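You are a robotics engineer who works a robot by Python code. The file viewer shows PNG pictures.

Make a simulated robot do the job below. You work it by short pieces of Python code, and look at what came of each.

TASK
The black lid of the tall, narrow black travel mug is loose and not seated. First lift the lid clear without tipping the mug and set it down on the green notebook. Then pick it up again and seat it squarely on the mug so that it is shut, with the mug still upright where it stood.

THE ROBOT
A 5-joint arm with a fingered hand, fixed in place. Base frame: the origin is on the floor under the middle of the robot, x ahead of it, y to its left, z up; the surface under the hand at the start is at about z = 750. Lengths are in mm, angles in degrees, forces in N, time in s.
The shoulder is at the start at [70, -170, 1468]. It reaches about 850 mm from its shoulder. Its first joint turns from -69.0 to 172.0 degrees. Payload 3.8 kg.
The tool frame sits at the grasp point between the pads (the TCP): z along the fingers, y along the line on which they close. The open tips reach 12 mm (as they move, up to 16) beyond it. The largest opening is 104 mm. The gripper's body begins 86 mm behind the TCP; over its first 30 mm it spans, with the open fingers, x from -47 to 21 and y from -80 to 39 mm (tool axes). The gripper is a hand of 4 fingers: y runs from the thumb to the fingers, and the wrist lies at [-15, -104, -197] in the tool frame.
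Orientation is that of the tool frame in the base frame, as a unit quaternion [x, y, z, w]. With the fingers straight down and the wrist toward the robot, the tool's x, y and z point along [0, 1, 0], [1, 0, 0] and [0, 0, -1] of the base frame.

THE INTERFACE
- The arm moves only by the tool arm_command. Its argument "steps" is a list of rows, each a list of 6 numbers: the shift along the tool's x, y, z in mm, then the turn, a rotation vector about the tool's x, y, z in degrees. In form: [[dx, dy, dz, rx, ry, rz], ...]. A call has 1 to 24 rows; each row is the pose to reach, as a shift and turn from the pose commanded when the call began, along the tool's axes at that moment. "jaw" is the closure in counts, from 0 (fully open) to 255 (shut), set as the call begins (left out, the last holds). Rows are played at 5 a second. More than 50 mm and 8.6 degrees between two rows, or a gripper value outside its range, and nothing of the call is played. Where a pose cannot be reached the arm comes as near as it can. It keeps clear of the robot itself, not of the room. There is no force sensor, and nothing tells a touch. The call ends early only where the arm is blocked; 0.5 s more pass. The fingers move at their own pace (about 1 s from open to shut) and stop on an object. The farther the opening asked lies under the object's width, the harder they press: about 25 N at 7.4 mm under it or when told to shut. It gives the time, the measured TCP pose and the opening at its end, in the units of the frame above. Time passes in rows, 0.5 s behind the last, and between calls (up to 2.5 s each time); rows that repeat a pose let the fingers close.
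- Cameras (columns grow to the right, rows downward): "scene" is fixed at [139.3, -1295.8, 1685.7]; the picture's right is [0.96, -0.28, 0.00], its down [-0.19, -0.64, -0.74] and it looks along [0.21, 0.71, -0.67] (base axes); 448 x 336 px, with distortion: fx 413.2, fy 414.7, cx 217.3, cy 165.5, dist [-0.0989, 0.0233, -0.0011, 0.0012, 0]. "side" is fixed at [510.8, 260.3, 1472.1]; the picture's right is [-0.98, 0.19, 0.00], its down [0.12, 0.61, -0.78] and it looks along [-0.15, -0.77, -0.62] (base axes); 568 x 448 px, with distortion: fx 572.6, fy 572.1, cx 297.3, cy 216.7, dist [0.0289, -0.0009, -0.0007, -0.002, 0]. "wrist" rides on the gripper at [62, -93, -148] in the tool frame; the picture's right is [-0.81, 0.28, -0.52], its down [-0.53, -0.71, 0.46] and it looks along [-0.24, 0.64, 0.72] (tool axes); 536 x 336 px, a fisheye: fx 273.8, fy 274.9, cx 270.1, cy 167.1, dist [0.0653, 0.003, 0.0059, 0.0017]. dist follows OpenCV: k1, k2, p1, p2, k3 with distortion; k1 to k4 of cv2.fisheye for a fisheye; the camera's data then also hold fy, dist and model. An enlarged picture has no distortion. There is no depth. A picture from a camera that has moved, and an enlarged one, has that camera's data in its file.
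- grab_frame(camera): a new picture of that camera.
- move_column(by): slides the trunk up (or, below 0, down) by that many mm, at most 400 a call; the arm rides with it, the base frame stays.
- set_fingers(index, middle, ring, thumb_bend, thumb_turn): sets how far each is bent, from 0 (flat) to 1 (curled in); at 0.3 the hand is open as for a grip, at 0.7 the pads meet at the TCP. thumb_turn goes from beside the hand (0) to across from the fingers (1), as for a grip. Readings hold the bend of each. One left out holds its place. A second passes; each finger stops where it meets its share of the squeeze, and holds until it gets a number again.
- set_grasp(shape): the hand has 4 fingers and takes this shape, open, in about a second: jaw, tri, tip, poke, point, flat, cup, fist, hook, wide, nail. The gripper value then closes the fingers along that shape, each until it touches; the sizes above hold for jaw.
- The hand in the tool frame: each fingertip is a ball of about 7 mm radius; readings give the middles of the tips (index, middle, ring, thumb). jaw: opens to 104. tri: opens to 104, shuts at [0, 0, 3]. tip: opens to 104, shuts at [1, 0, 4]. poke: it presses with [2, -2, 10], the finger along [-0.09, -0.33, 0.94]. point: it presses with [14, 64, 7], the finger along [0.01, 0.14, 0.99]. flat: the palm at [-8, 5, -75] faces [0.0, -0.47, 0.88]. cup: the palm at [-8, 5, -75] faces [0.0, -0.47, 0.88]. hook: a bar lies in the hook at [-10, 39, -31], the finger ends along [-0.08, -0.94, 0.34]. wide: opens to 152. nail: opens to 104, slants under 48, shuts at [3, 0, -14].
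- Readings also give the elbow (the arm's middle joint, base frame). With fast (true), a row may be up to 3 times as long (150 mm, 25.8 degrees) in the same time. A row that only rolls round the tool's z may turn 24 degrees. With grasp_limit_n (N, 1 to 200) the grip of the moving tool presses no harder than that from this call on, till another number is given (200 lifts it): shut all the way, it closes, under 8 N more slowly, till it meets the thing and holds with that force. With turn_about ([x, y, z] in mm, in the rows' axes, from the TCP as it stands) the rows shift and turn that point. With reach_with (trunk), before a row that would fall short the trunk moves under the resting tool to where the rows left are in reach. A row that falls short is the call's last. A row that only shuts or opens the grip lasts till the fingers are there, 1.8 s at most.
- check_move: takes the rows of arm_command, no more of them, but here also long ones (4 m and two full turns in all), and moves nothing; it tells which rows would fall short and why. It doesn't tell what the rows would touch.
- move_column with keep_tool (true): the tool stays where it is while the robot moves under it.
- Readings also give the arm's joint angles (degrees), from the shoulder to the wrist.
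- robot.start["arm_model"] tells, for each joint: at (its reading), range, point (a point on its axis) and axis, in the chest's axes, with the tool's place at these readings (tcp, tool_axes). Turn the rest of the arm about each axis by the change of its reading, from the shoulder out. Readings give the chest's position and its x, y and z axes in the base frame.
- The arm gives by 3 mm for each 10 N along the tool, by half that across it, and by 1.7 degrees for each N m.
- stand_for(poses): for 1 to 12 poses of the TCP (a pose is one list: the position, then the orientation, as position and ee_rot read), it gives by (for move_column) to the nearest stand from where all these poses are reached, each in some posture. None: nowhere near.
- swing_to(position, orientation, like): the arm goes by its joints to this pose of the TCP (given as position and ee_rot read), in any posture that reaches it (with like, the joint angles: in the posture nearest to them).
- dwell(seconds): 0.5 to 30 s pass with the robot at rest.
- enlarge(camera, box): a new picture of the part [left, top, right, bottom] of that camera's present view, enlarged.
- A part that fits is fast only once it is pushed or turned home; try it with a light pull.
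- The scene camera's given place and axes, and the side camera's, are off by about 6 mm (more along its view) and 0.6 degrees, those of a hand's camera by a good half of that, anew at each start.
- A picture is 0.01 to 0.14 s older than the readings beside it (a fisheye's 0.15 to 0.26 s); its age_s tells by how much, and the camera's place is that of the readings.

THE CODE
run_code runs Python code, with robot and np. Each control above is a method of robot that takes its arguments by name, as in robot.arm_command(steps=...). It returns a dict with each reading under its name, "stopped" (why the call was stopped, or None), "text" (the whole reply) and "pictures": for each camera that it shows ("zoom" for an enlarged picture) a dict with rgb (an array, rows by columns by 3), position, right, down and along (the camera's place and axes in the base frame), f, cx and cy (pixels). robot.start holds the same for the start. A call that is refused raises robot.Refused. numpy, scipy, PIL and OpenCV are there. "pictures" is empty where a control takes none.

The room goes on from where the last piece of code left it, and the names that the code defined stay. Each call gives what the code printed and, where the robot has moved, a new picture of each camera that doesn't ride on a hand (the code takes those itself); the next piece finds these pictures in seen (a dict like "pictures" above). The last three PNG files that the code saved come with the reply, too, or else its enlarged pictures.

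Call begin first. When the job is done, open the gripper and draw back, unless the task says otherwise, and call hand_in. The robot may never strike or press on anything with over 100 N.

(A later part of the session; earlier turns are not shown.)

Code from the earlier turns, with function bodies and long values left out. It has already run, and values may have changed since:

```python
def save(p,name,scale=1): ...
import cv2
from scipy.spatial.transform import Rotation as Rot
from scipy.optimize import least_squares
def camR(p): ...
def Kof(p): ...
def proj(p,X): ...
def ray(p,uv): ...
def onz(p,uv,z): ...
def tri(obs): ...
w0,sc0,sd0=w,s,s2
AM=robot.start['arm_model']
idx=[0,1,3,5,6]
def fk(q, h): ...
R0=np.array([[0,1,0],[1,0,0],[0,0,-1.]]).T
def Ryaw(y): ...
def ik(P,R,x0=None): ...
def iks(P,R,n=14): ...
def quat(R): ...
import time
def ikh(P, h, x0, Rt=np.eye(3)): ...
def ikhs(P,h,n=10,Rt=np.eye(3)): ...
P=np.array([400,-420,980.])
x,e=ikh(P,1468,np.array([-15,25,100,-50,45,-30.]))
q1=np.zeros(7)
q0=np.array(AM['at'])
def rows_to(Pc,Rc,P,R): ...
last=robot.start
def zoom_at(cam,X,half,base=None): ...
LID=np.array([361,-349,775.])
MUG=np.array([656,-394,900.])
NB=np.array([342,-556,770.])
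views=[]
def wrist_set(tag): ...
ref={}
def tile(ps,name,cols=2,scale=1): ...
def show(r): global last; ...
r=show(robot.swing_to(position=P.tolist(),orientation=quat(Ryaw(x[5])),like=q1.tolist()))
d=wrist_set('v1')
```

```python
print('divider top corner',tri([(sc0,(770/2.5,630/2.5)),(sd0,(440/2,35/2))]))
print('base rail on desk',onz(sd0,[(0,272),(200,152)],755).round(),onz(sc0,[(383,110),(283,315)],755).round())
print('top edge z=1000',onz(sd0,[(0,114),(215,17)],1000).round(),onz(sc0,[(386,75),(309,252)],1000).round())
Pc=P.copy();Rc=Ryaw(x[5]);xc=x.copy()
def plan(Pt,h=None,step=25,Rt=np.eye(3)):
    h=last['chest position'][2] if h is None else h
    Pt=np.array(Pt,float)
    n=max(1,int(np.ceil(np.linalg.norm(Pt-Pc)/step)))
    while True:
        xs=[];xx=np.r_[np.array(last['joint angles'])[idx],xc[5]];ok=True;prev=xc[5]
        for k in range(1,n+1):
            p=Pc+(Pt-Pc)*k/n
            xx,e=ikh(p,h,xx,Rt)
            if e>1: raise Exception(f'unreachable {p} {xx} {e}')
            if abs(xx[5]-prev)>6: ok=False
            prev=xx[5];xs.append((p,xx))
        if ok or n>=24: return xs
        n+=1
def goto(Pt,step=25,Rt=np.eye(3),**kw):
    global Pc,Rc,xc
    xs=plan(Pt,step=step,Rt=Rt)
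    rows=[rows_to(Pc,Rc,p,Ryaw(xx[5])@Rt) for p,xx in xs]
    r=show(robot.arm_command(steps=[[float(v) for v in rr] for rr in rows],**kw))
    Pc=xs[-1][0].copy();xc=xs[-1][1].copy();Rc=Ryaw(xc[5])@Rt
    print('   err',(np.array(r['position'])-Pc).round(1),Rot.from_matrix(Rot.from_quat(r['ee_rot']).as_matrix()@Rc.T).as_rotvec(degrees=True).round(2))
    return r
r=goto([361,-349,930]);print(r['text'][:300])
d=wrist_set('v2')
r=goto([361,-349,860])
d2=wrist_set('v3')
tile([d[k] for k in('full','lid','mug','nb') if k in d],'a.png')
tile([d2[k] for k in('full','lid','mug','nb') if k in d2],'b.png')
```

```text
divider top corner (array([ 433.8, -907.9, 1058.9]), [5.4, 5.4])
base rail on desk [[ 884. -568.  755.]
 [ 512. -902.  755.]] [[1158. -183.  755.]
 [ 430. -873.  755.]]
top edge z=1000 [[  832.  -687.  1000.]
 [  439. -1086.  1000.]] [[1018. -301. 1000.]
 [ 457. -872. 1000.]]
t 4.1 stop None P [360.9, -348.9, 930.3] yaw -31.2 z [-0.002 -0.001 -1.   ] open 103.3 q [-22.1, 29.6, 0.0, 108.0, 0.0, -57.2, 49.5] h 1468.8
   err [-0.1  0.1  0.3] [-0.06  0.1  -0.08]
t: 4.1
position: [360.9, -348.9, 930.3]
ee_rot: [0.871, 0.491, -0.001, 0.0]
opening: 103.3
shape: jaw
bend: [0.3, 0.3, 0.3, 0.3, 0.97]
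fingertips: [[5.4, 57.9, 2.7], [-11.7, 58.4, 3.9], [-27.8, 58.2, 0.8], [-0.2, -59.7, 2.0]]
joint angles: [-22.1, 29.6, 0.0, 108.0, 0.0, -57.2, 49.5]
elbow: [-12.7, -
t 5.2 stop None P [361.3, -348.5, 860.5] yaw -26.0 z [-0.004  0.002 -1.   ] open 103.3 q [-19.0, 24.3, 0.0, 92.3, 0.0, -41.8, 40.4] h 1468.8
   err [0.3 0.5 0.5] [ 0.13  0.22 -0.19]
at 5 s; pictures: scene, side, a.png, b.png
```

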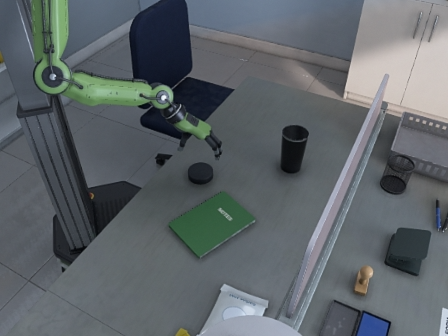

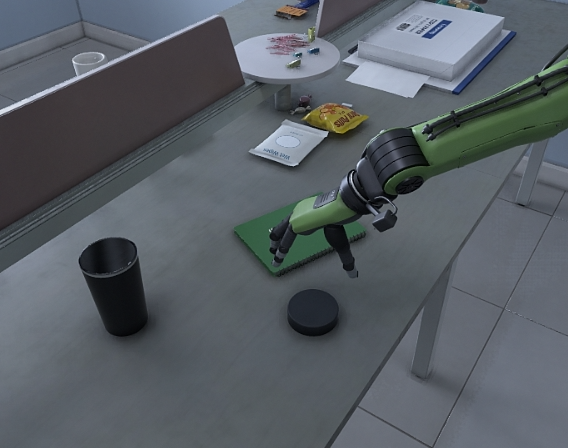

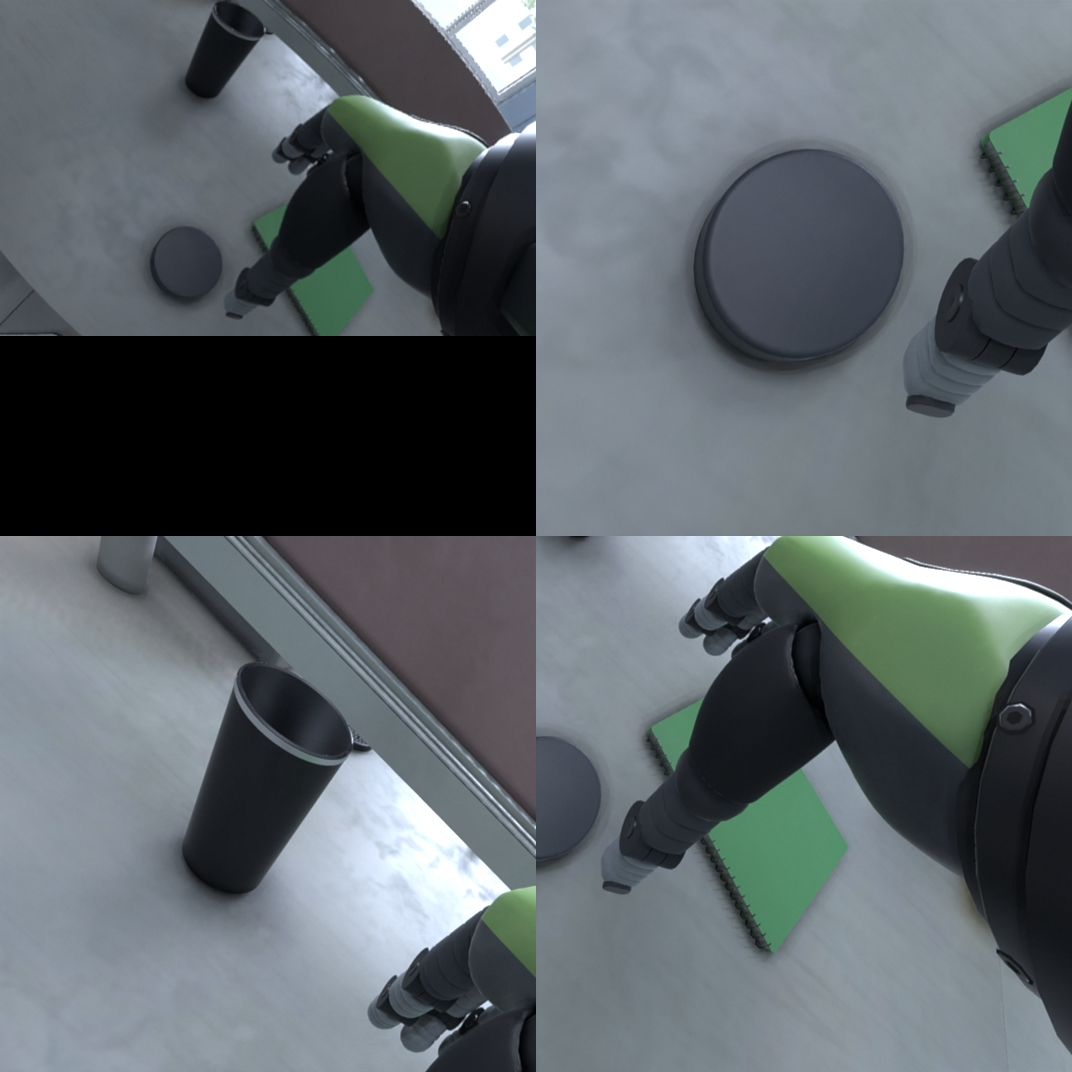

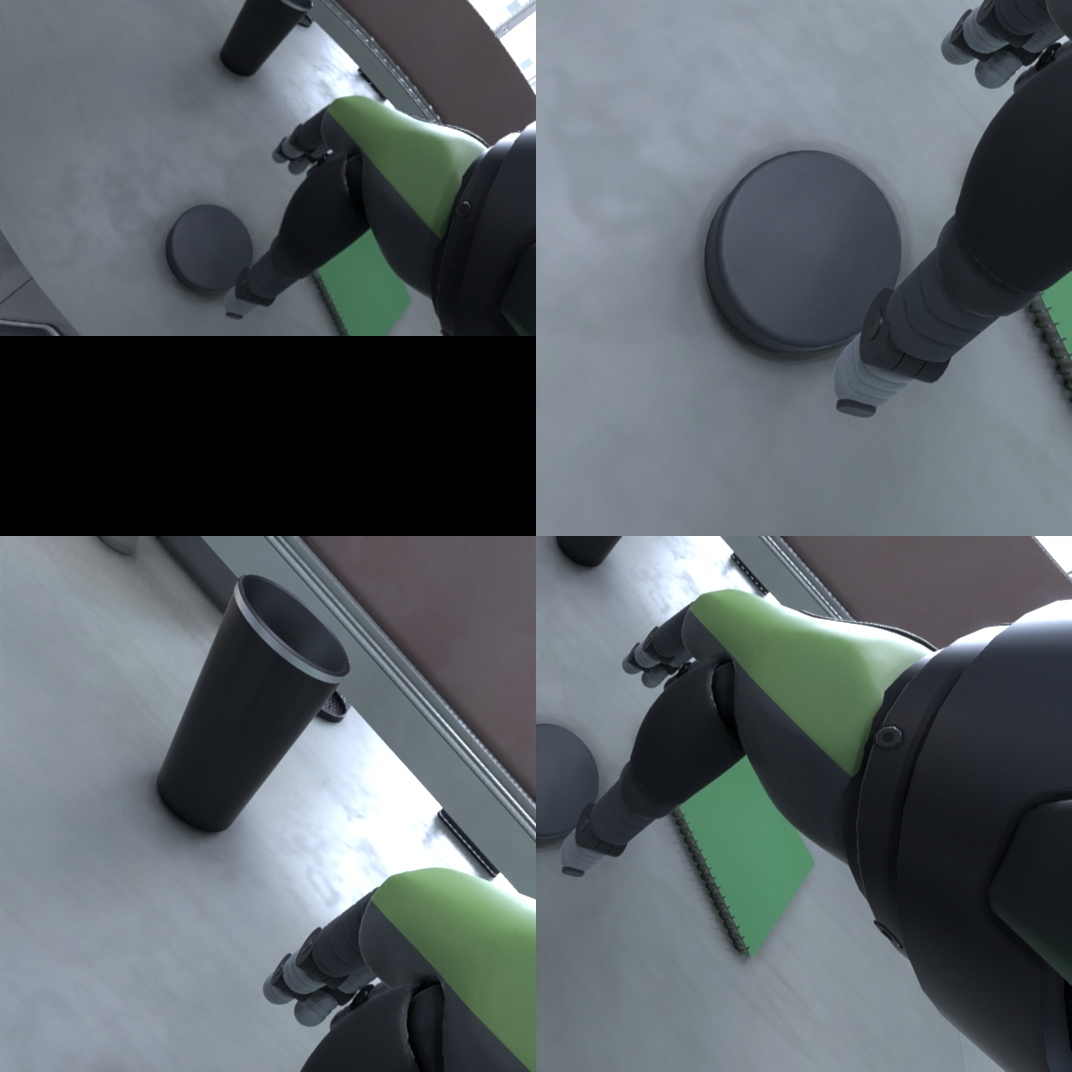

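```python
r=goto([400,-349,970])
r=goto([560,-330,990])
d=wrist_set('v4')
r=goto([656,-394,990])
d2=wrist_set('v5')
tile([d[k] for k in('full','lid','mug','nb') if k in d],'a.png')
tile([d2[k] for k in('full','lid','mug','nb') if k in d2],'b.png')
```

```text
t 6.6 stop None P [401.1, -348.1, 971.1] yaw -36.9 z [ 0.003 -0.001 -1.   ] open 103.3 q [-14.4, 28.9, 0.0, 111.0, 0.0, -69.1, 51.2] h 1468.7
   err [1.1 0.9 1.1] [-0.05 -0.15  0.08]
t 9.1 stop None P [561.3, -329.0, 990.5] yaw -29.7 z [ 0.003  0.002 -1.   ] open 103.3 q [14.3, 18.2, 0.0, 86.1, 0.0, -67.9, 30.3] h 1468.8
   err [1.3 1.  0.5] [ 0.12 -0.2  -0.04]
t 10.7 stop None P [655.9, -394.0, 989.8] yaw -32.9 z [ 0.002  0.001 -1.   ] open 103.3 q [37.2, 19.1, 0.0, 48.2, 0.0, -52.8, 25.8] h 1468.3
   err [-0.1  0.  -0.2] [ 0.05 -0.1   0.03]
at 11 s; pictures: scene, side, a.png, b.png
```

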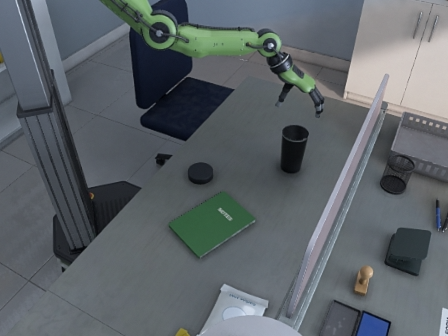

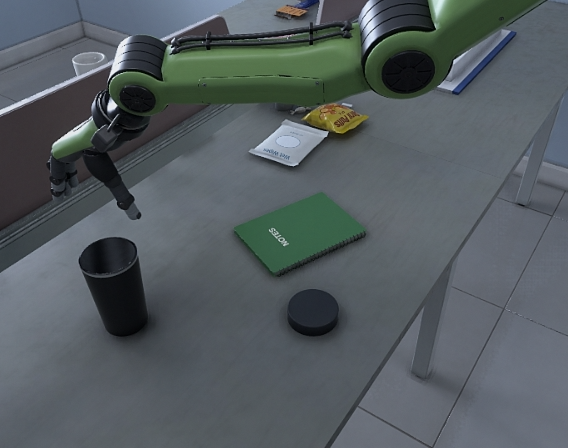

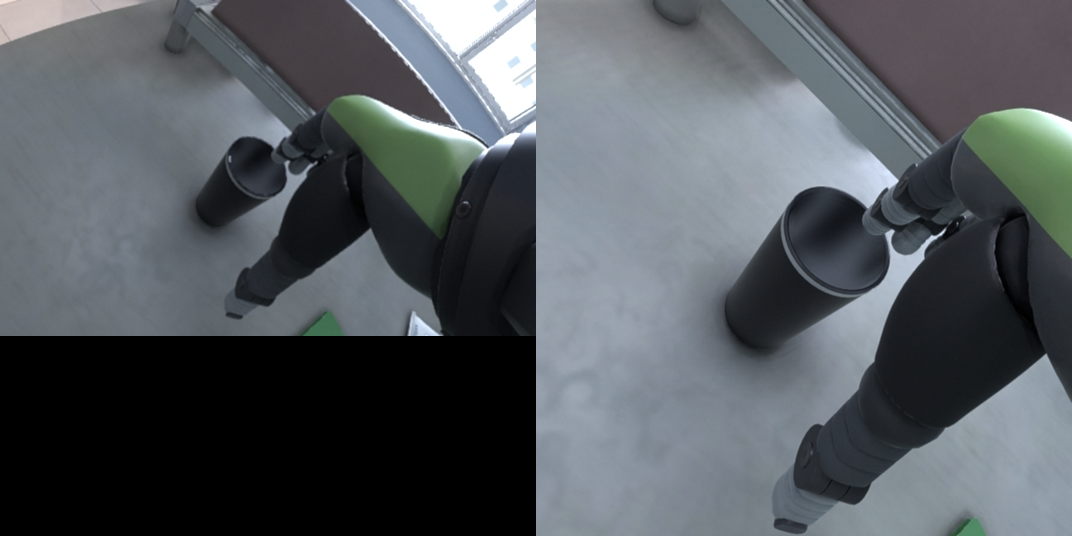

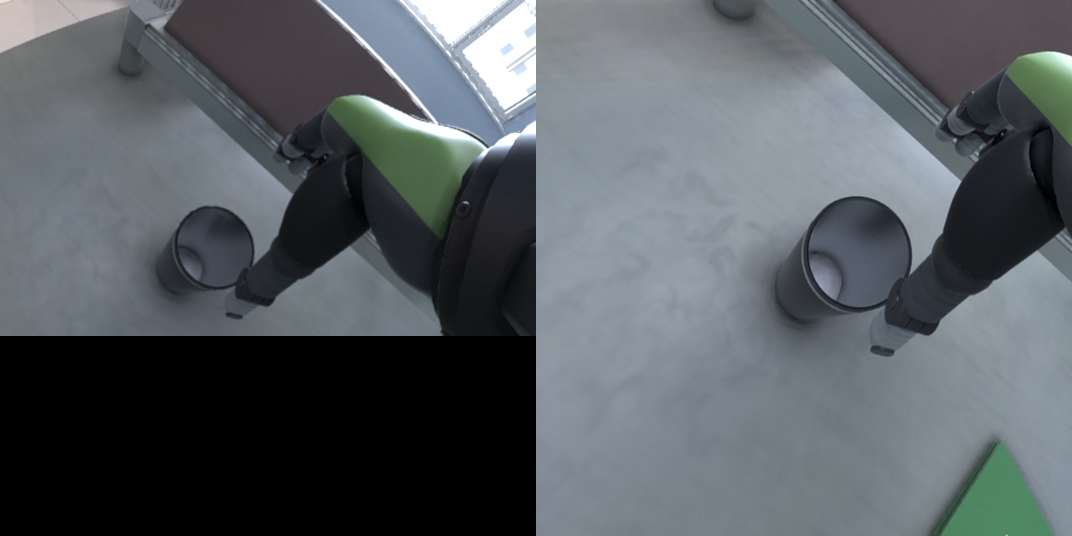

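```python
from scipy.ndimage import map_coordinates,gaussian_filter
from scipy.spatial import ConvexHull
views[-1]['mug2']=zoom_at('wrist',MUG,55)
def prof_lid(R,H,rho=2.5):
    a=np.linspace(0,np.pi/2,6)
    return np.r_[[[0,R]],np.c_[H-rho+rho*np.sin(a),R-rho+rho*np.cos(a)]]
def prof_mug(Rb,Rt_,H,rho=3):
    a=np.linspace(0,np.pi/2,6)
    return np.r_[np.c_[rho-rho*np.cos(a),Rb-rho+rho*np.sin(a)],[[H,Rt_]]]
def solid(c,prof,axis=(0,0,1),n=180):
    ax=np.array(axis,float);ax/=np.linalg.norm(ax);u=np.cross([0,1,0],ax);u/=np.linalg.norm(u);v=np.cross(ax,u)
    t=np.linspace(0,2*np.pi,n,endpoint=False);ring=np.outer(np.cos(t),u)+np.outer(np.sin(t),v)
    return np.concatenate([np.array(c)+z*ax+r*ring for z,r in prof])
def pin(p,X,dc=None):
    R=camR(p);o=np.array(p['position'],float)
    c=(X-o)@R.T
    if dc is not None:
        c=Rot.from_rotvec(np.radians(dc[3:])).apply(c-dc[:3])
    return np.c_[p['f']*c[:,0]/c[:,2]+p['cx'],p['f']*c[:,1]/c[:,2]+p['cy']]
def outline(uv,step=4):
    h=uv[ConvexHull(uv).vertices];h=np.r_[h,h[:1]];s=np.r_[0,np.cumsum(np.linalg.norm(np.diff(h,axis=0),axis=1))]
    t=np.arange(0,s[-1],step);pts=np.c_[np.interp(t,s,h[:,0]),np.interp(t,s,h[:,1])]
    tg=np.roll(pts,-1,0)-np.roll(pts,1,0);tg/=np.linalg.norm(tg,axis=1,keepdims=True);nr=np.c_[tg[:,1],-tg[:,0]]
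    if np.mean(np.sum(nr*(pts-pts.mean(0)),1))<0: nr=-nr
    return pts,nr
def gray(p): 
    if 'g' not in p: p['g']=gaussian_filter(np.log(p['rgb'].astype(float).mean(2)+20),0.8)
    return p['g']
def samp(g,pts): return map_coordinates(g,[pts[...,1],pts[...,0]],order=1,mode='nearest')
def bestshift(p,pts,nr,rad=40):
    g=gaussian_filter(gray(p),1.5);best=(-1e9,None);c=pts.mean(0)
    for sc in(0.94,0.97,1,1.03,1.06):
        q=c+(pts-c)*sc
        S=np.array([(a,b) for a in range(-rad,rad+1,2) for b in range(-rad,rad+1,2)],float)
        Q=q[None]+S[:,None]
        v=np.clip(samp(g,Q+2*nr)-samp(g,Q-2*nr),-0.3,0.3).mean(1);k=v.argmax()
        if v[k]>best[0]: best=(v[k],q+S[k])
    return best[1]
def edges(p,pts,nr,rad=6,thr=0.025,sign=1):
    g=gray(p);s=np.arange(-rad,rad+.01,0.25);Q=pts[:,None]+s[None,:,None]*nr[:,None]
    dv=sign*(samp(g,Q+.5*nr[:,None])-samp(g,Q-.5*nr[:,None]));k=dv.argmax(1);m=dv.max(1)
    e=pts+s[k][:,None]*nr;H,W=g.shape
    ok=(m>thr)&(k>0)&(k<len(s)-1)&(e[:,0]>2)&(e[:,0]<W-3)&(e[:,1]>2)&(e[:,1]<H-3)
    return e[ok],nr[ok]
def sdist(uv,e):
    eq=ConvexHull(uv).equations
    return (e@eq[:,:2].T+eq[:,2]).max(1)
def draw(p,pts=None,e=None):
    im=p['rgb'].copy()
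    if pts is not None:
        for a in pts: cv2.circle(im,(int(round(a[0])),int(round(a[1]))),0,(255,0,0),-1)
    if e is not None:
        for a in e: cv2.circle(im,(int(round(a[0])),int(round(a[1]))),1,(0,255,0),-1)
    return im
obs=[]
for v in views:
    for k in('lid','mug','mug2'):
        if k in v: obs.append(dict(cam='wrist',obj=k[:3],p=v[k],tag=v['tag']))
for k in('side_mug','scene_mug','side_mugall','scene_mugall','side_lid','scene_lid'):
    obs.append(dict(cam=k.split('_')[0],obj=k.split('_')[1][:3],p=ref[k],tag='ref'))
th0=np.array([361,-349,755,42,23, 656,-394,31,39,145.])
def models(th): return {'lid':solid([th[0],th[1],th[2]],prof_lid(th[3],th[4])),'mug':solid([th[5],th[6],th[2]],prof_mug(th[7],th[8],th[9]))}
M=models(th0);ims=[]
for o in obs:
    pts,nr=outline(pin(o['p'],M[o['obj']]))
    q=bestshift(o['p'],pts,nr,60 if o['cam']=='side' else 30)
    o['e'],_=edges(o['p'],q,nr,10);ims.append(draw(o['p'],pts,o['e']))
tile(ims[:9],'a.png',3,0.8);tile(ims[9:],'b.png',3,0.8)
```

```text
at 11 s; pictures: a.png, b.png
```

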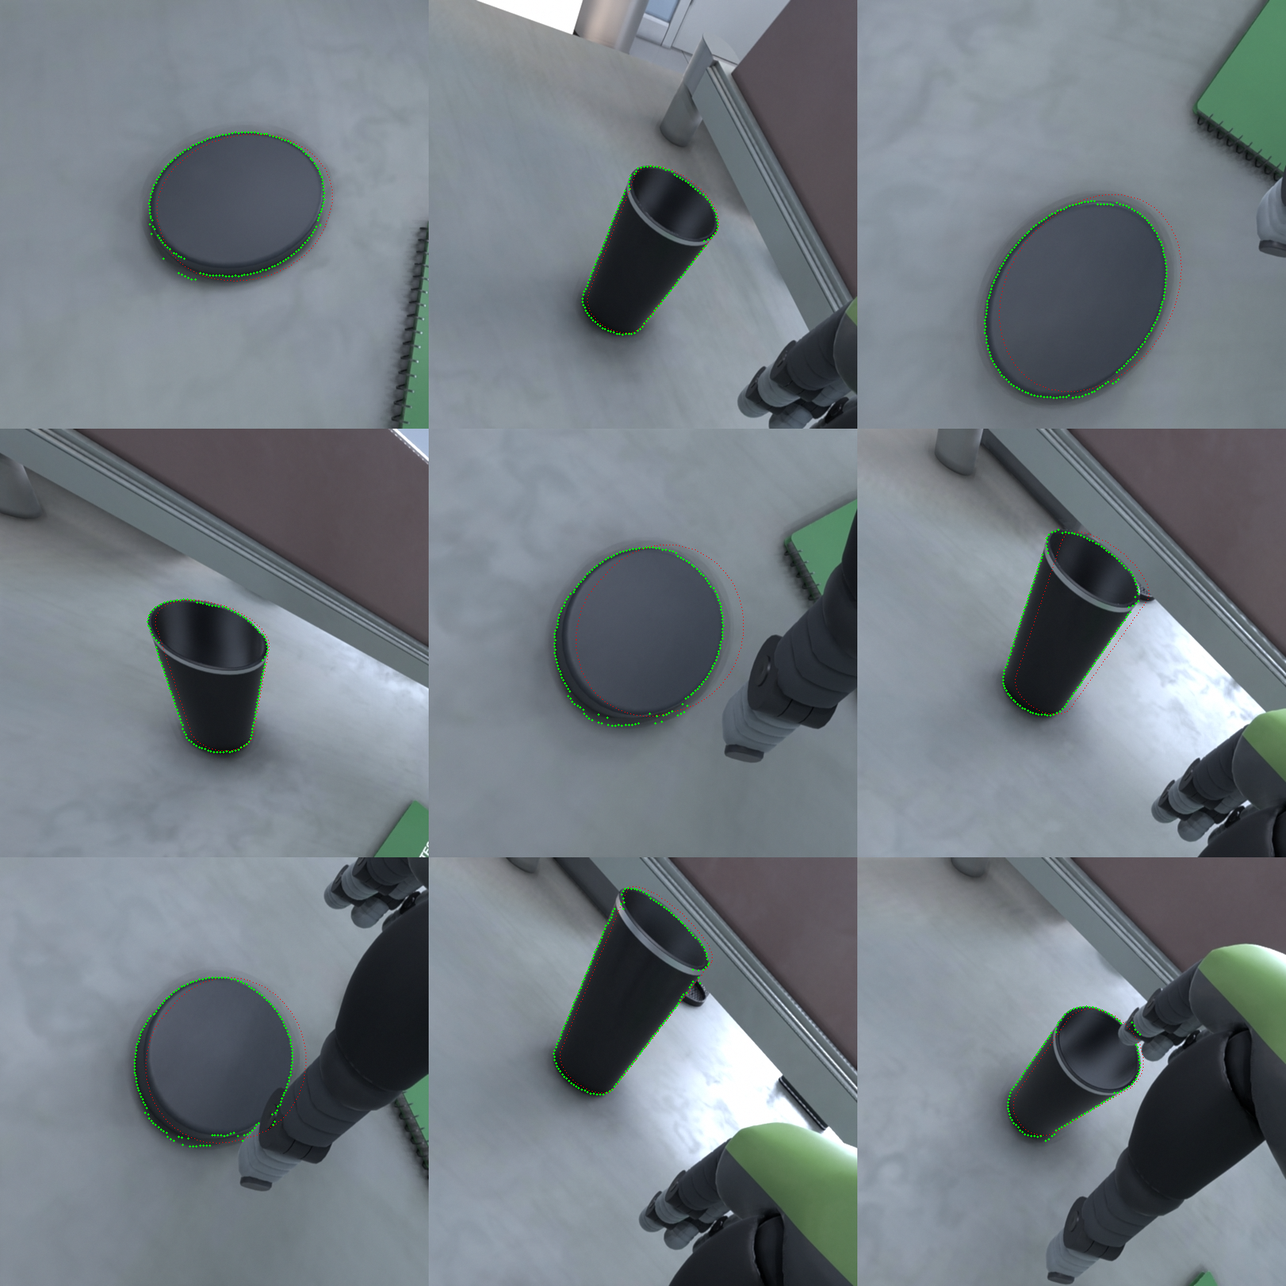

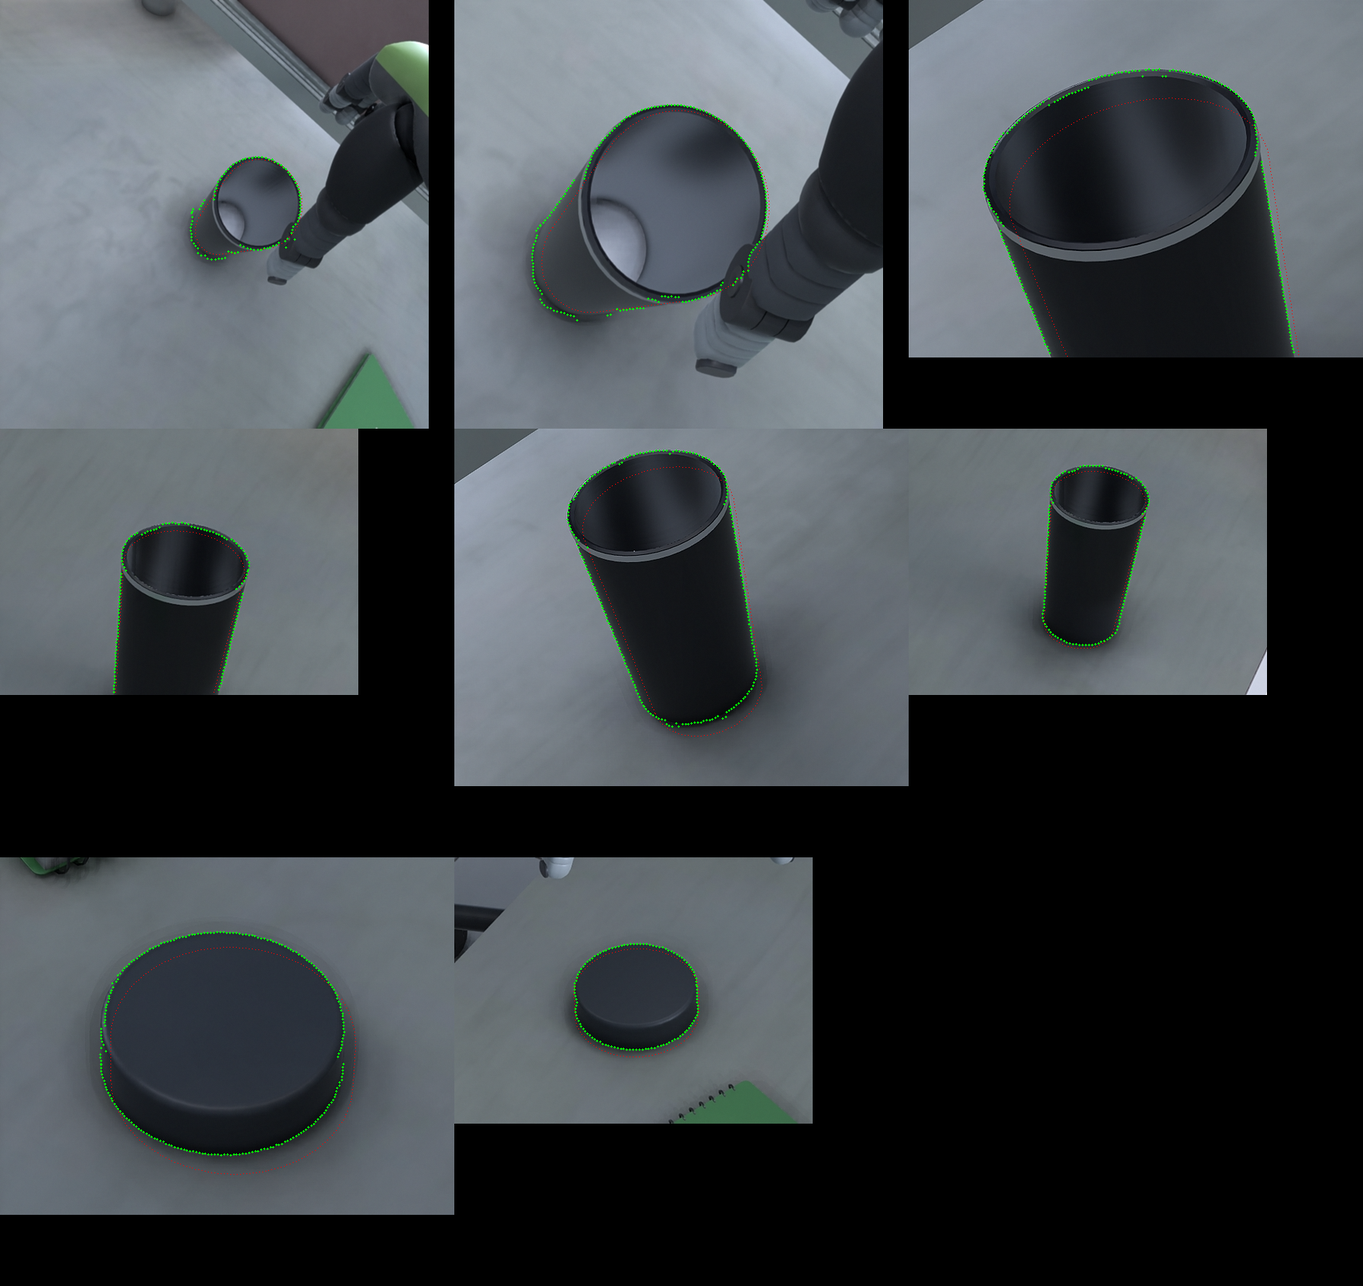

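```python
def bundle(obs,th0,iters=2,vs=(0.8,0.15)):
    tags=sorted({o['tag'] for o in obs if o['cam']=='wrist'});cams=['wrist','side','scene'];n=len(th0)
    sig=np.r_[[3.5]*3+[.35]*3,[6,6,9]+[.6]*3,[6,6,9]+[.6]*3,([vs[0]]*3+[vs[1]]*3)*len(tags)]
    def dcof(o,z):
        k=cams.index(o['cam']);dc=z[n+6*k:n+6*k+6].copy()
        if k==0: j=tags.index(o['tag']);dc+=z[n+18+6*j:n+24+6*j]
        return dc
    def f(z):
        M=models(z[:n]);res=[]
        for o in obs:
            d=sdist(pin(o['p'],M[o['obj']][::2],dcof(o,z)),o['e'])
            d=np.sign(d)*np.sqrt(2*np.log1p((d/0.8)**2))
            res.append(d*0.3)
        return np.concatenate(res+[z[n:]/sig])
    z=np.r_[th0,np.zeros(len(sig))]
    def f0(z):
        M=models(z[:n]);return np.concatenate([sdist(pin(o['p'],M[o['obj']][::2],dcof(o,z)),o['e'])*0.2 for o in obs]+[z[n:]/sig])
    z=least_squares(f0,z,diff_step=None,max_nfev=8,x_scale=np.r_[np.ones(n),sig]).x
    for it in range(iters):
        M=models(z[:n])
        for o in obs:
            pts,nr=outline(pin(o['p'],M[o['obj']],dcof(o,z)));o['e'],_=edges(o['p'],pts,nr,3.5)
        r=least_squares(f,z,max_nfev=10,x_scale=np.r_[np.ones(n),sig]);z=r.x
    cov=np.linalg.inv(r.jac.T@r.jac)
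    print('th',z[:n].round(1));print('sd',np.sqrt(np.diag(cov))[:n].round(1))
    for k,c in enumerate(cams+tags): print(c,z[n+6*k:n+6*k+6].round(2))
    M=models(z[:n])
    for o in obs: o['dc']=dcof(o,z);print(o['cam'],o['tag'],o['obj'],np.median(np.abs(sdist(pin(o['p'],M[o['obj']],o['dc']),o['e']))).round(2),end='; ')
    return z
t=time.time();z=bundle(obs,th0);print(time.time()-t)
```

```text
th [ 363.6 -343.8  753.1   41.7   21.5  660.5 -393.7   33.8   41.1  144. ]
sd [1.5 1.4 3.3 0.1 0.3 1.6 1.5 0.1 0.1 0.5]
wrist [-0.71 -2.37 -0.88  0.07 -0.5  -0.13]
side [-0.12  5.15 -1.31  0.39 -0.15 -0.07]
scene [ 0.27  0.88 -0.26  0.07 -0.07 -0.65]
start [-0.66  0.31  0.13  0.06  0.08 -0.01]
v1 [ 0.17 -0.16 -0.69  0.01  0.11  0.09]
v2 [ 1.61 -0.29  1.02  0.06 -0.35 -0.22]
v3 [-0.04  0.18 -0.68  0.03  0.06  0.13]
v4 [-0.21 -0.11 -0.26 -0.04  0.04 -0.01]
v5 [-0.9  -0.06  0.43 -0.12 -0.03 -0.  ]
wrist start lid 0.25; wrist start mug 0.45; wrist v1 lid 0.29; wrist v1 mug 0.29; wrist v2 lid 0.35; wrist v2 mug 0.5; wrist v3 lid 0.47; wrist v3 mug 0.51; wrist v4 mug 0.29; wrist v5 mug 0.28; wrist v5 mug 0.28; side ref mug 0.5; scene ref mug 0.26; side ref mug 0.25; scene ref mug 0.25; side ref lid 0.21; scene ref lid 0.23; 26.60451865196228
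at 11 s; pictures: none, as the robot has not moved
```

```python
def enh(p,lo_=10,hi_=110,g=0.7):
    a=p['rgb'] if isinstance(p,dict) else p
    return (np.clip((a.astype(float)-lo_)/(hi_-lo_),0,1)**g*255).astype(np.uint8)
tile([enh(ref['side_lid']),enh(ref['scene_lid']),enh(views[3]['lid'],20,150),enh(ref['side_mug'])],'a.png')
DC={'wrist':z[10:16],'side':z[16:22],'scene':z[22:28]}
r=show(robot.dwell(seconds=0.5))
def tipsW(r):
    R=Rot.from_quat(r['ee_rot']).as_matrix();return np.array(r['position'])+np.array(r['fingertips'])@R.T
def drawballs(p,X,dc,rad=7,im=None):
    im=p['rgb'].copy() if im is None else im
    uv=pin(p,X,dc)
    for a,x_ in zip(uv,X):
        dep=(x_-p['position'])@camR(p)[2]
        cv2.circle(im,(int(round(a[0])),int(round(a[1]))),int(round(rad*p['f']/dep)),(255,0,0),1)
    return im
T=tipsW(r)
ps=[zoom_at('side',T[1],38,sd0),zoom_at('side',T[3],38,sd0),zoom_at('scene',T.mean(0),30,sc0),zoom_at('wrist',T[0],40),zoom_at('wrist',T[3],40)]
tile([drawballs(p,T,DC[c]) for p,c in zip(ps,['side','side','scene','wrist','wrist'])],'b.png',3)
```

```text
t 11.2 stop None P [656.1, -394.2, 989.5] yaw -32.9 z [ 0.002  0.001 -1.   ] open 103.3 q [37.1, 19.1, 0.0, 48.3, 0.0, -52.8, 25.8] h 1468.6
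at 11 s; pictures: scene, side, a.png, b.png
```

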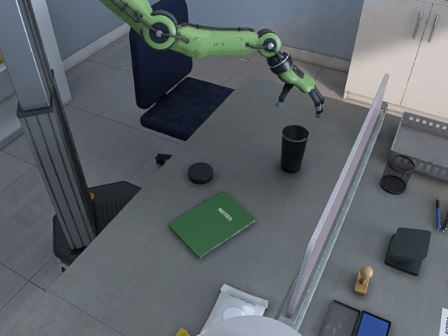

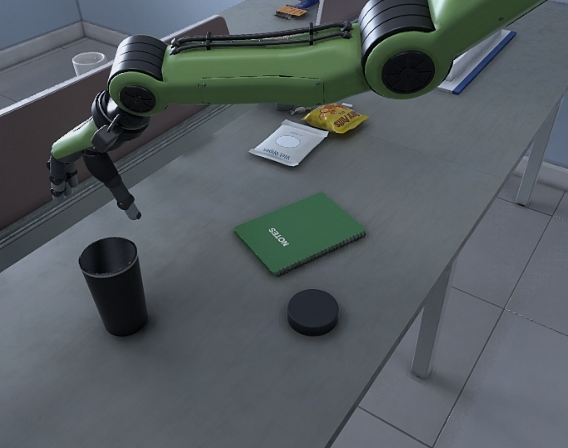

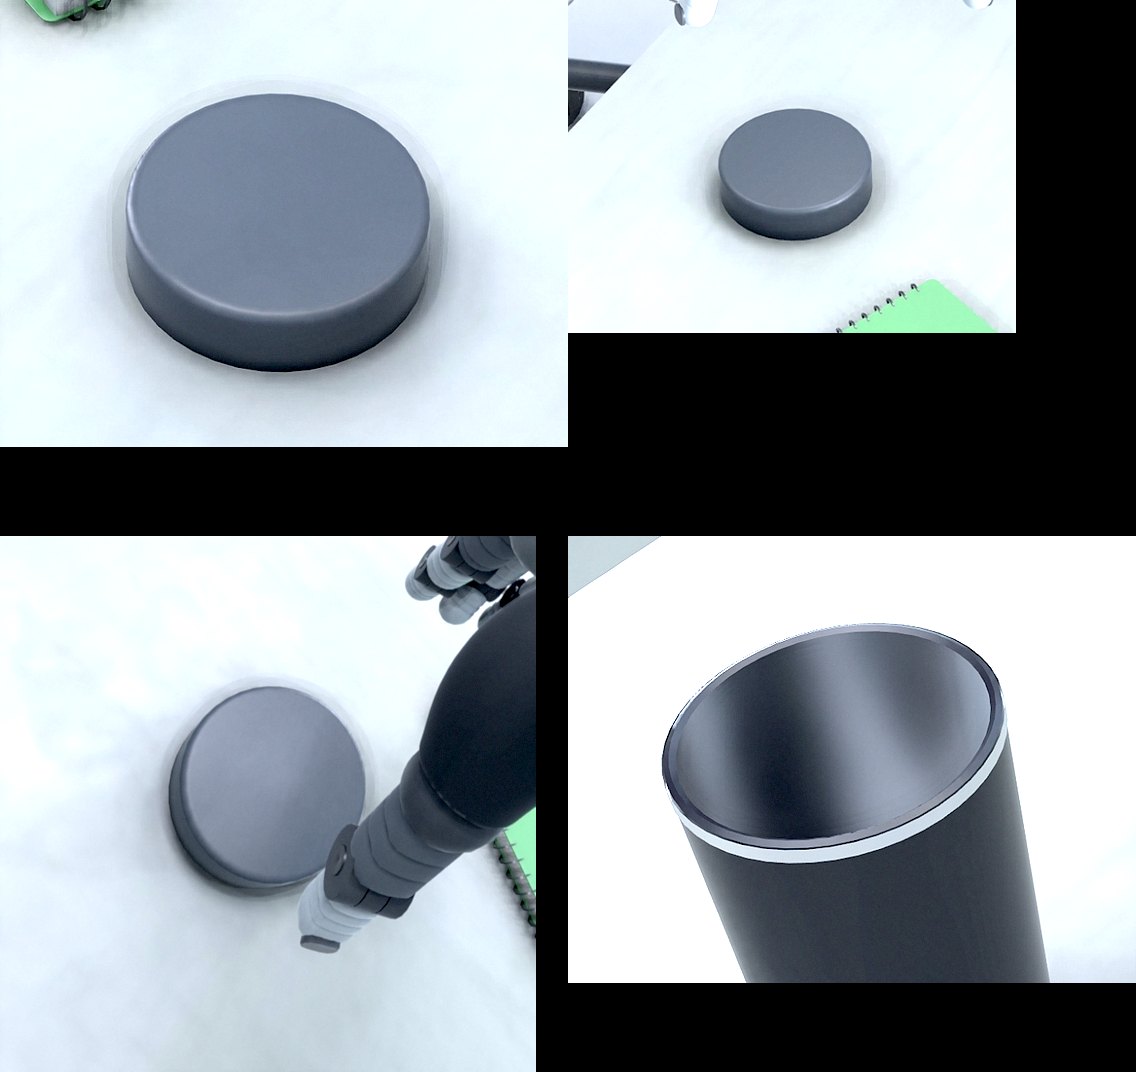

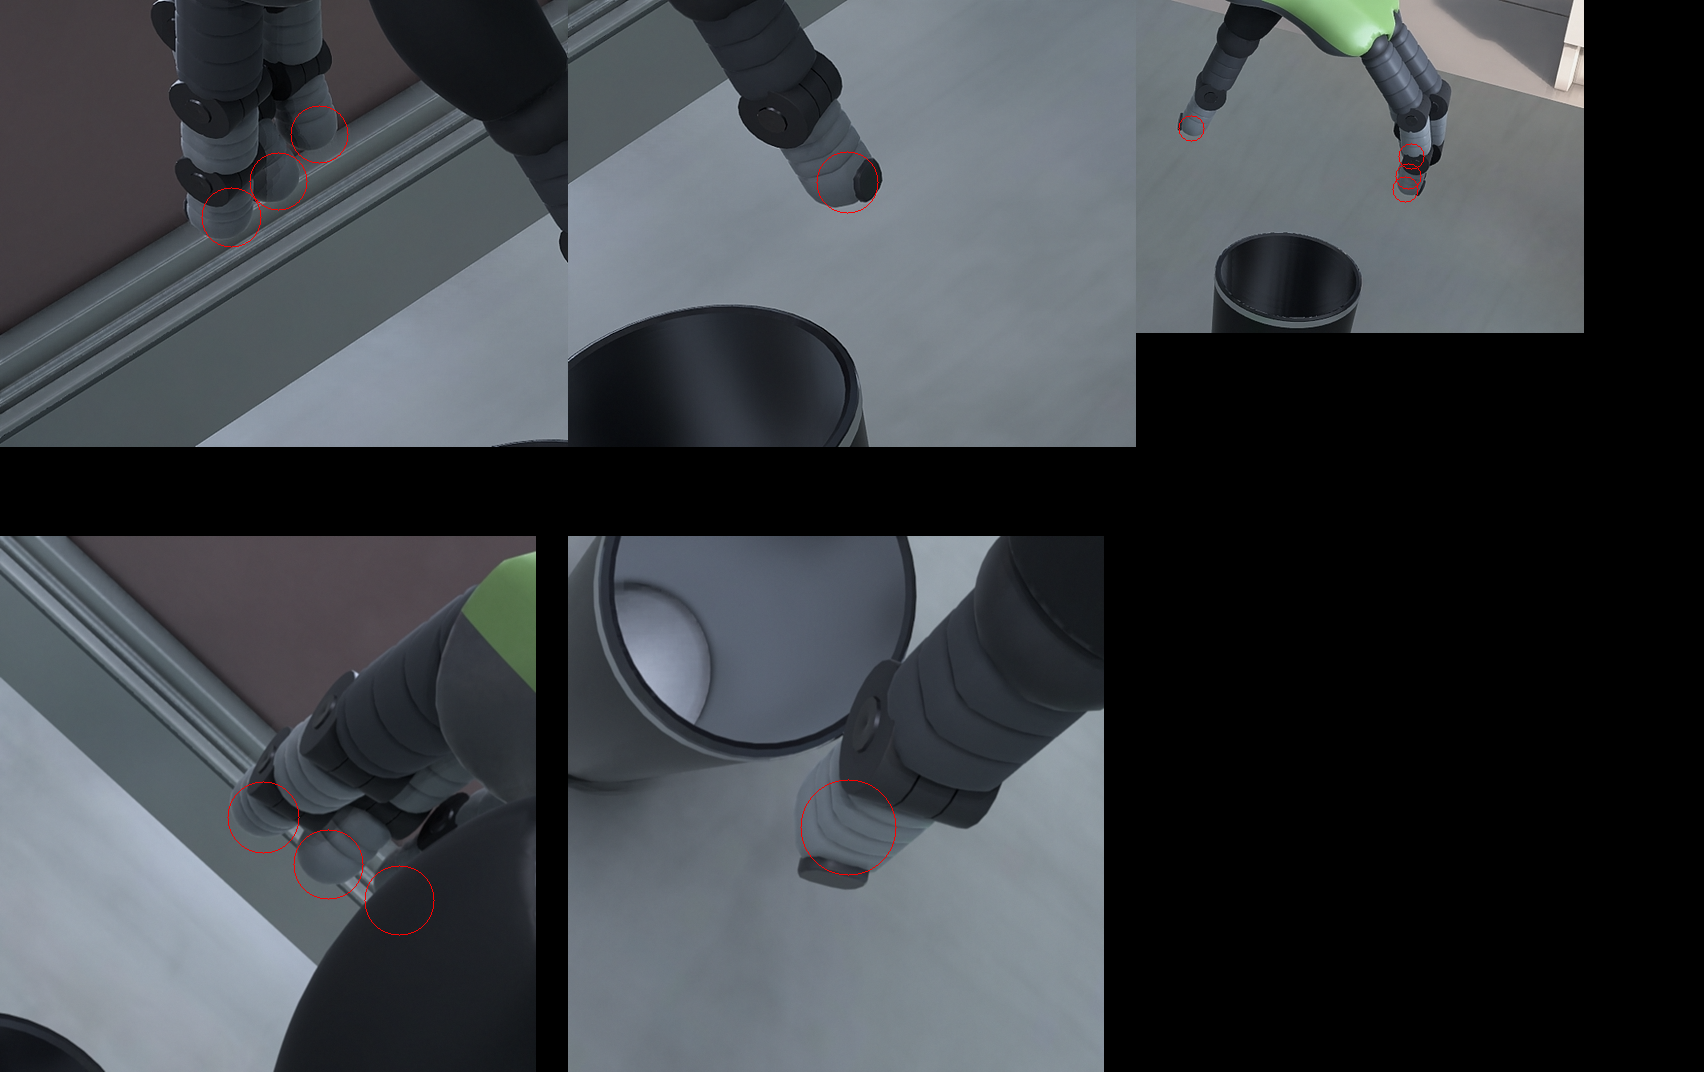

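```python
tipobs=[('side',ps[0],T[0],(222,209)),('side',ps[0],T[1],(268,174)),('side',ps[0],T[2],(308,122)),('side',ps[1],T[3],(271,176)),
        ('scene',ps[2],T[3],(56,123)),('scene',ps[2],T[2],(272,183)),('wrist',ps[3],T[0],(266,268)),('wrist',ps[3],T[1],(330,315))]
def bundle2(obs,z,n=10,vs=(0.7,0.12)):
    tags=sorted({o['tag'] for o in obs if o['cam']=='wrist'});cams=['wrist','side','scene']
    sig=np.r_[[3.5]*3+[.35]*3,[6,6,9]+[.6]*3,[6,6,9]+[.6]*3,np.concatenate([np.array([vs[0]]*3+[vs[1]]*3)*(4 if t=='v2' else 1) for t in tags])]
    def dcof(o,z):
        k=cams.index(o['cam']);dc=z[n+6*k:n+6*k+6].copy()
        if k==0: j=tags.index(o['tag']);dc+=z[n+18+6*j:n+24+6*j]
        return dc
    def f(z):
        M=models(z[:n]);res=[]
        for o in obs:
            d=sdist(pin(o['p'],M[o['obj']][::2],dcof(o,z)),o['e'])
            res.append(np.sign(d)*np.sqrt(2*np.log1p((d/0.8)**2))*0.3)
        for c,p,X,uv in tipobs:
            k=cams.index(c);sc=p['f']/np.linalg.norm(X-p['position'])
            res.append((pin(p,X[None],z[n+6*k:n+6*k+6])[0]-uv)/sc/1.2)
        return np.concatenate(res+[z[n:]/sig])
    r=least_squares(f,z,max_nfev=12,x_scale=np.r_[np.ones(n),sig]);z=r.x
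    cov=np.linalg.inv(r.jac.T@r.jac)
    print('th',z[:n].round(1));print('sd',np.sqrt(np.diag(cov))[:n].round(1))
    for k,c in enumerate(cams+tags): print(c,z[n+6*k:n+6*k+6].round(2))
    return z
z=bundle2(obs,z);DC={'wrist':z[10:16],'side':z[16:22],'scene':z[22:28]}
r=show(robot.arm_command(steps=[[0]*6]*3,jaw=52));print(r['fingertips'],r['bend'])
r=show(robot.dwell(seconds=0.5));print(r['fingertips'],r['bend'])
T2=tipsW(r)
ps2=[zoom_at('side',T2.mean(0)+[0,0,20],55,sd0),zoom_at('scene',T2.mean(0)+[0,0,20],28,sc0)]
tile([drawballs(p,T2,DC[c]) for p,c in zip(ps2,['side','scene'])],'b.png',2,1.4)
```

```text
th [ 362.7 -345.1  750.7   41.6   21.4  659.1 -394.5   33.7   41.   143.7]
sd [0.7 0.9 0.8 0.1 0.3 0.4 0.7 0.1 0.1 0.4]
wrist [-1.34  0.22  1.35  0.02 -0.41 -0.02]
side [ 1.03  6.02  3.18  0.42 -0.11 -0.01]
scene [ 1.33  2.11  2.88  0.14  0.01 -0.59]
start [-0.63  0.24  0.15  0.08  0.06 -0.06]
v1 [ 0.31 -0.47 -0.1  -0.03  0.01  0.02]
v2 [ 3.13 -0.62  1.71  0.1  -0.22 -0.34]
v3 [ 0.3   0.12 -0.41  0.03 -0.01  0.08]
v4 [ 0.02  0.   -0.17 -0.01 -0.01 -0.01]
v5 [-0.65  0.02  0.51 -0.08 -0.04 -0.  ]
t 13.2 stop None P [655.1, -393.7, 990.0] yaw -32.9 z [ 0.002  0.001 -1.   ] open 83.8 q [36.8, 19.1, 0.0, 48.7, 0.0, -52.9, 25.9] h 1468.5
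[[5.9, 48.7, 3.6], [-11.1, 47.9, 4.0], [-26.6, 49.6, 0.4], [-0.3, -48.8, 2.7]] [0.38, 0.38, 0.38, 0.37, 0.98]
t 13.7 stop None P [655.1, -393.8, 990.1] yaw -32.9 z [ 0.002  0.001 -1.   ] open 83.8 q [36.8, 19.1, 0.0, 48.7, 0.0, -52.9, 25.9] h 1468.6
[[5.9, 48.7, 3.6], [-11.1, 47.9, 4.0], [-26.6, 49.6, 0.4], [-0.3, -48.8, 2.7]] [0.38, 0.38, 0.38, 0.37, 0.98]
at 14 s; pictures: scene, side, b.png
```

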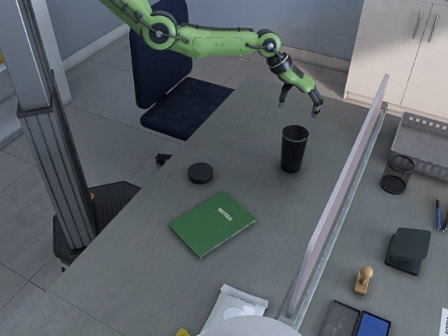

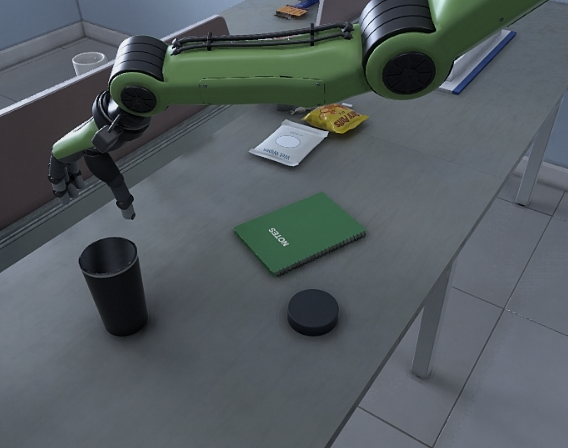

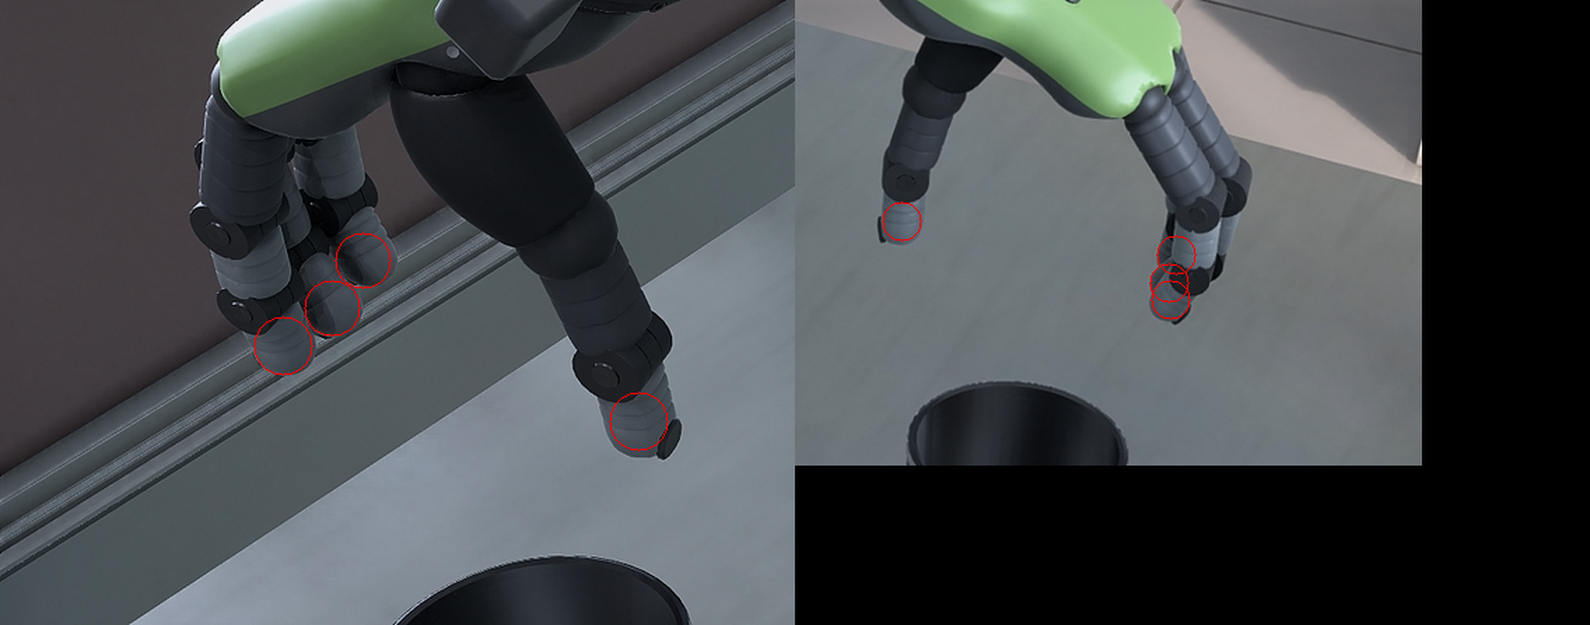

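```python
LIDc=np.array([z[0],z[1],z[2]]);ZT=z[2];RL,HL=z[3],z[4];MUGc=np.array([z[5],z[6],z[2]]);HM=z[9];mugprof=prof_mug(z[7],z[8],z[9])
def tcp_for(c,zz,off=(-5,0),yaw0=None):
    xx=np.r_[np.array(last['joint angles'])[idx],xc[5]]
    Pt=np.array([c[0],c[1],zz])
    for i in range(3):
        xx,e=ikh(Pt,last['chest position'][2],xx)
        Pt=np.array([c[0],c[1],zz])-Ryaw(xx[5])@np.array([off[0],off[1],0])
    return Pt
r=goto([480,-350,965],jaw=0)
r=goto([380,-345,880])
r=goto(tcp_for(LIDc,800),step=15)
r=show(robot.dwell(seconds=0.6))
def fitlid(pics,c0,axis0=(0,0,1),free_tilt=False,verbose=True,rad=(8,3),prof=None,mask=None):
    prof=prof_lid(RL,HL) if prof is None else prof
    v=np.r_[c0,axis0[0]/axis0[2],axis0[1]/axis0[2]]
    for rd in rad:
        S=solid(v[:3],prof,(v[3],v[4],1));E=[]
        for c,p in pics:
            pts,nr=outline(pin(p,S,DC[c]));e,_=edges(p,pts,nr,rd)
            if mask is not None: e=e[mask(c,p,e)]
            E.append(e)
        def f(u):
            w_=u if free_tilt else np.r_[u,v[3:]]
            S=solid(w_[:3],prof,(w_[3],w_[4],1),n=120)
            return np.concatenate([sdist(pin(p,S,DC[c]),e) for (c,p),e in zip(pics,E)])
        r=least_squares(f,v if free_tilt else v[:3],loss='cauchy',f_scale=0.8,x_scale=[1,1,1,.02,.02][:5 if free_tilt else 3])
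        v[:len(r.x)]=r.x
    S=solid(v[:3],prof,(v[3],v[4],1))
    ims=[draw(p,outline(pin(p,S,DC[c]))[0],e) for (c,p),e in zip(pics,E)]
    if verbose: print('fit',v[:3].round(1),'tilt',np.degrees(v[3:]).round(2),'med',np.median(np.abs(r.fun)).round(2))
    return v,ims
def three(X,hw=55,hs=40,hc=28):
    return [('wrist',zoom_at('wrist',X,hw)),('side',zoom_at('side',X,hs,sd0)),('scene',zoom_at('scene',X,hc,sc0))]
pics=three(LIDc+[0,0,15],65,55)
v,ims=fitlid(pics,LIDc)
T=tipsW(r)
tile([drawballs(p,T,DC[c],im=im) for (c,p),im in zip(pics,ims)],'a.png',3)
```

```text
t 15.9 stop None P [478.9, -350.0, 966.7] yaw -35.1 z [ 0.001  0.003 -1.   ] open 99.1 q [0.1, 23.4, 0.0, 97.1, 0.0, -67.6, 41.3] h 1468.9
   err [-1.1  0.   1.7] [ 0.15 -0.05  0.02]
t 17.7 stop None P [379.0, -344.9, 881.2] yaw -27.2 z [-0.003  0.001 -1.   ] open 99.1 q [-16.9, 24.2, 0.0, 95.2, 0.0, -47.2, 40.9] h 1468.2
   err [-1.   0.1  1.2] [ 0.04  0.16 -0.03]
t 19.2 stop None P [364.2, -340.3, 799.8] yaw -22.3 z [-0.004  0.002 -1.   ] open 99.1 q [-13.5, 19.3, 0.0, 75.8, 0.0, -29.3, 32.5] h 1468.2
   err [-0.4  0.1 -0.2] [0.13 0.22 0.03]
t 19.9 stop None P [364.3, -340.4, 799.8] yaw -22.3 z [-0.004  0.002 -1.   ] open 99.1 q [-13.5, 19.3, 0.0, 75.8, 0.0, -29.2, 32.5] h 1468.2
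fit [ 362.8 -345.   750.7] tilt [0. 0.] med 0.28
at 20 s; pictures: scene, side, a.png
```

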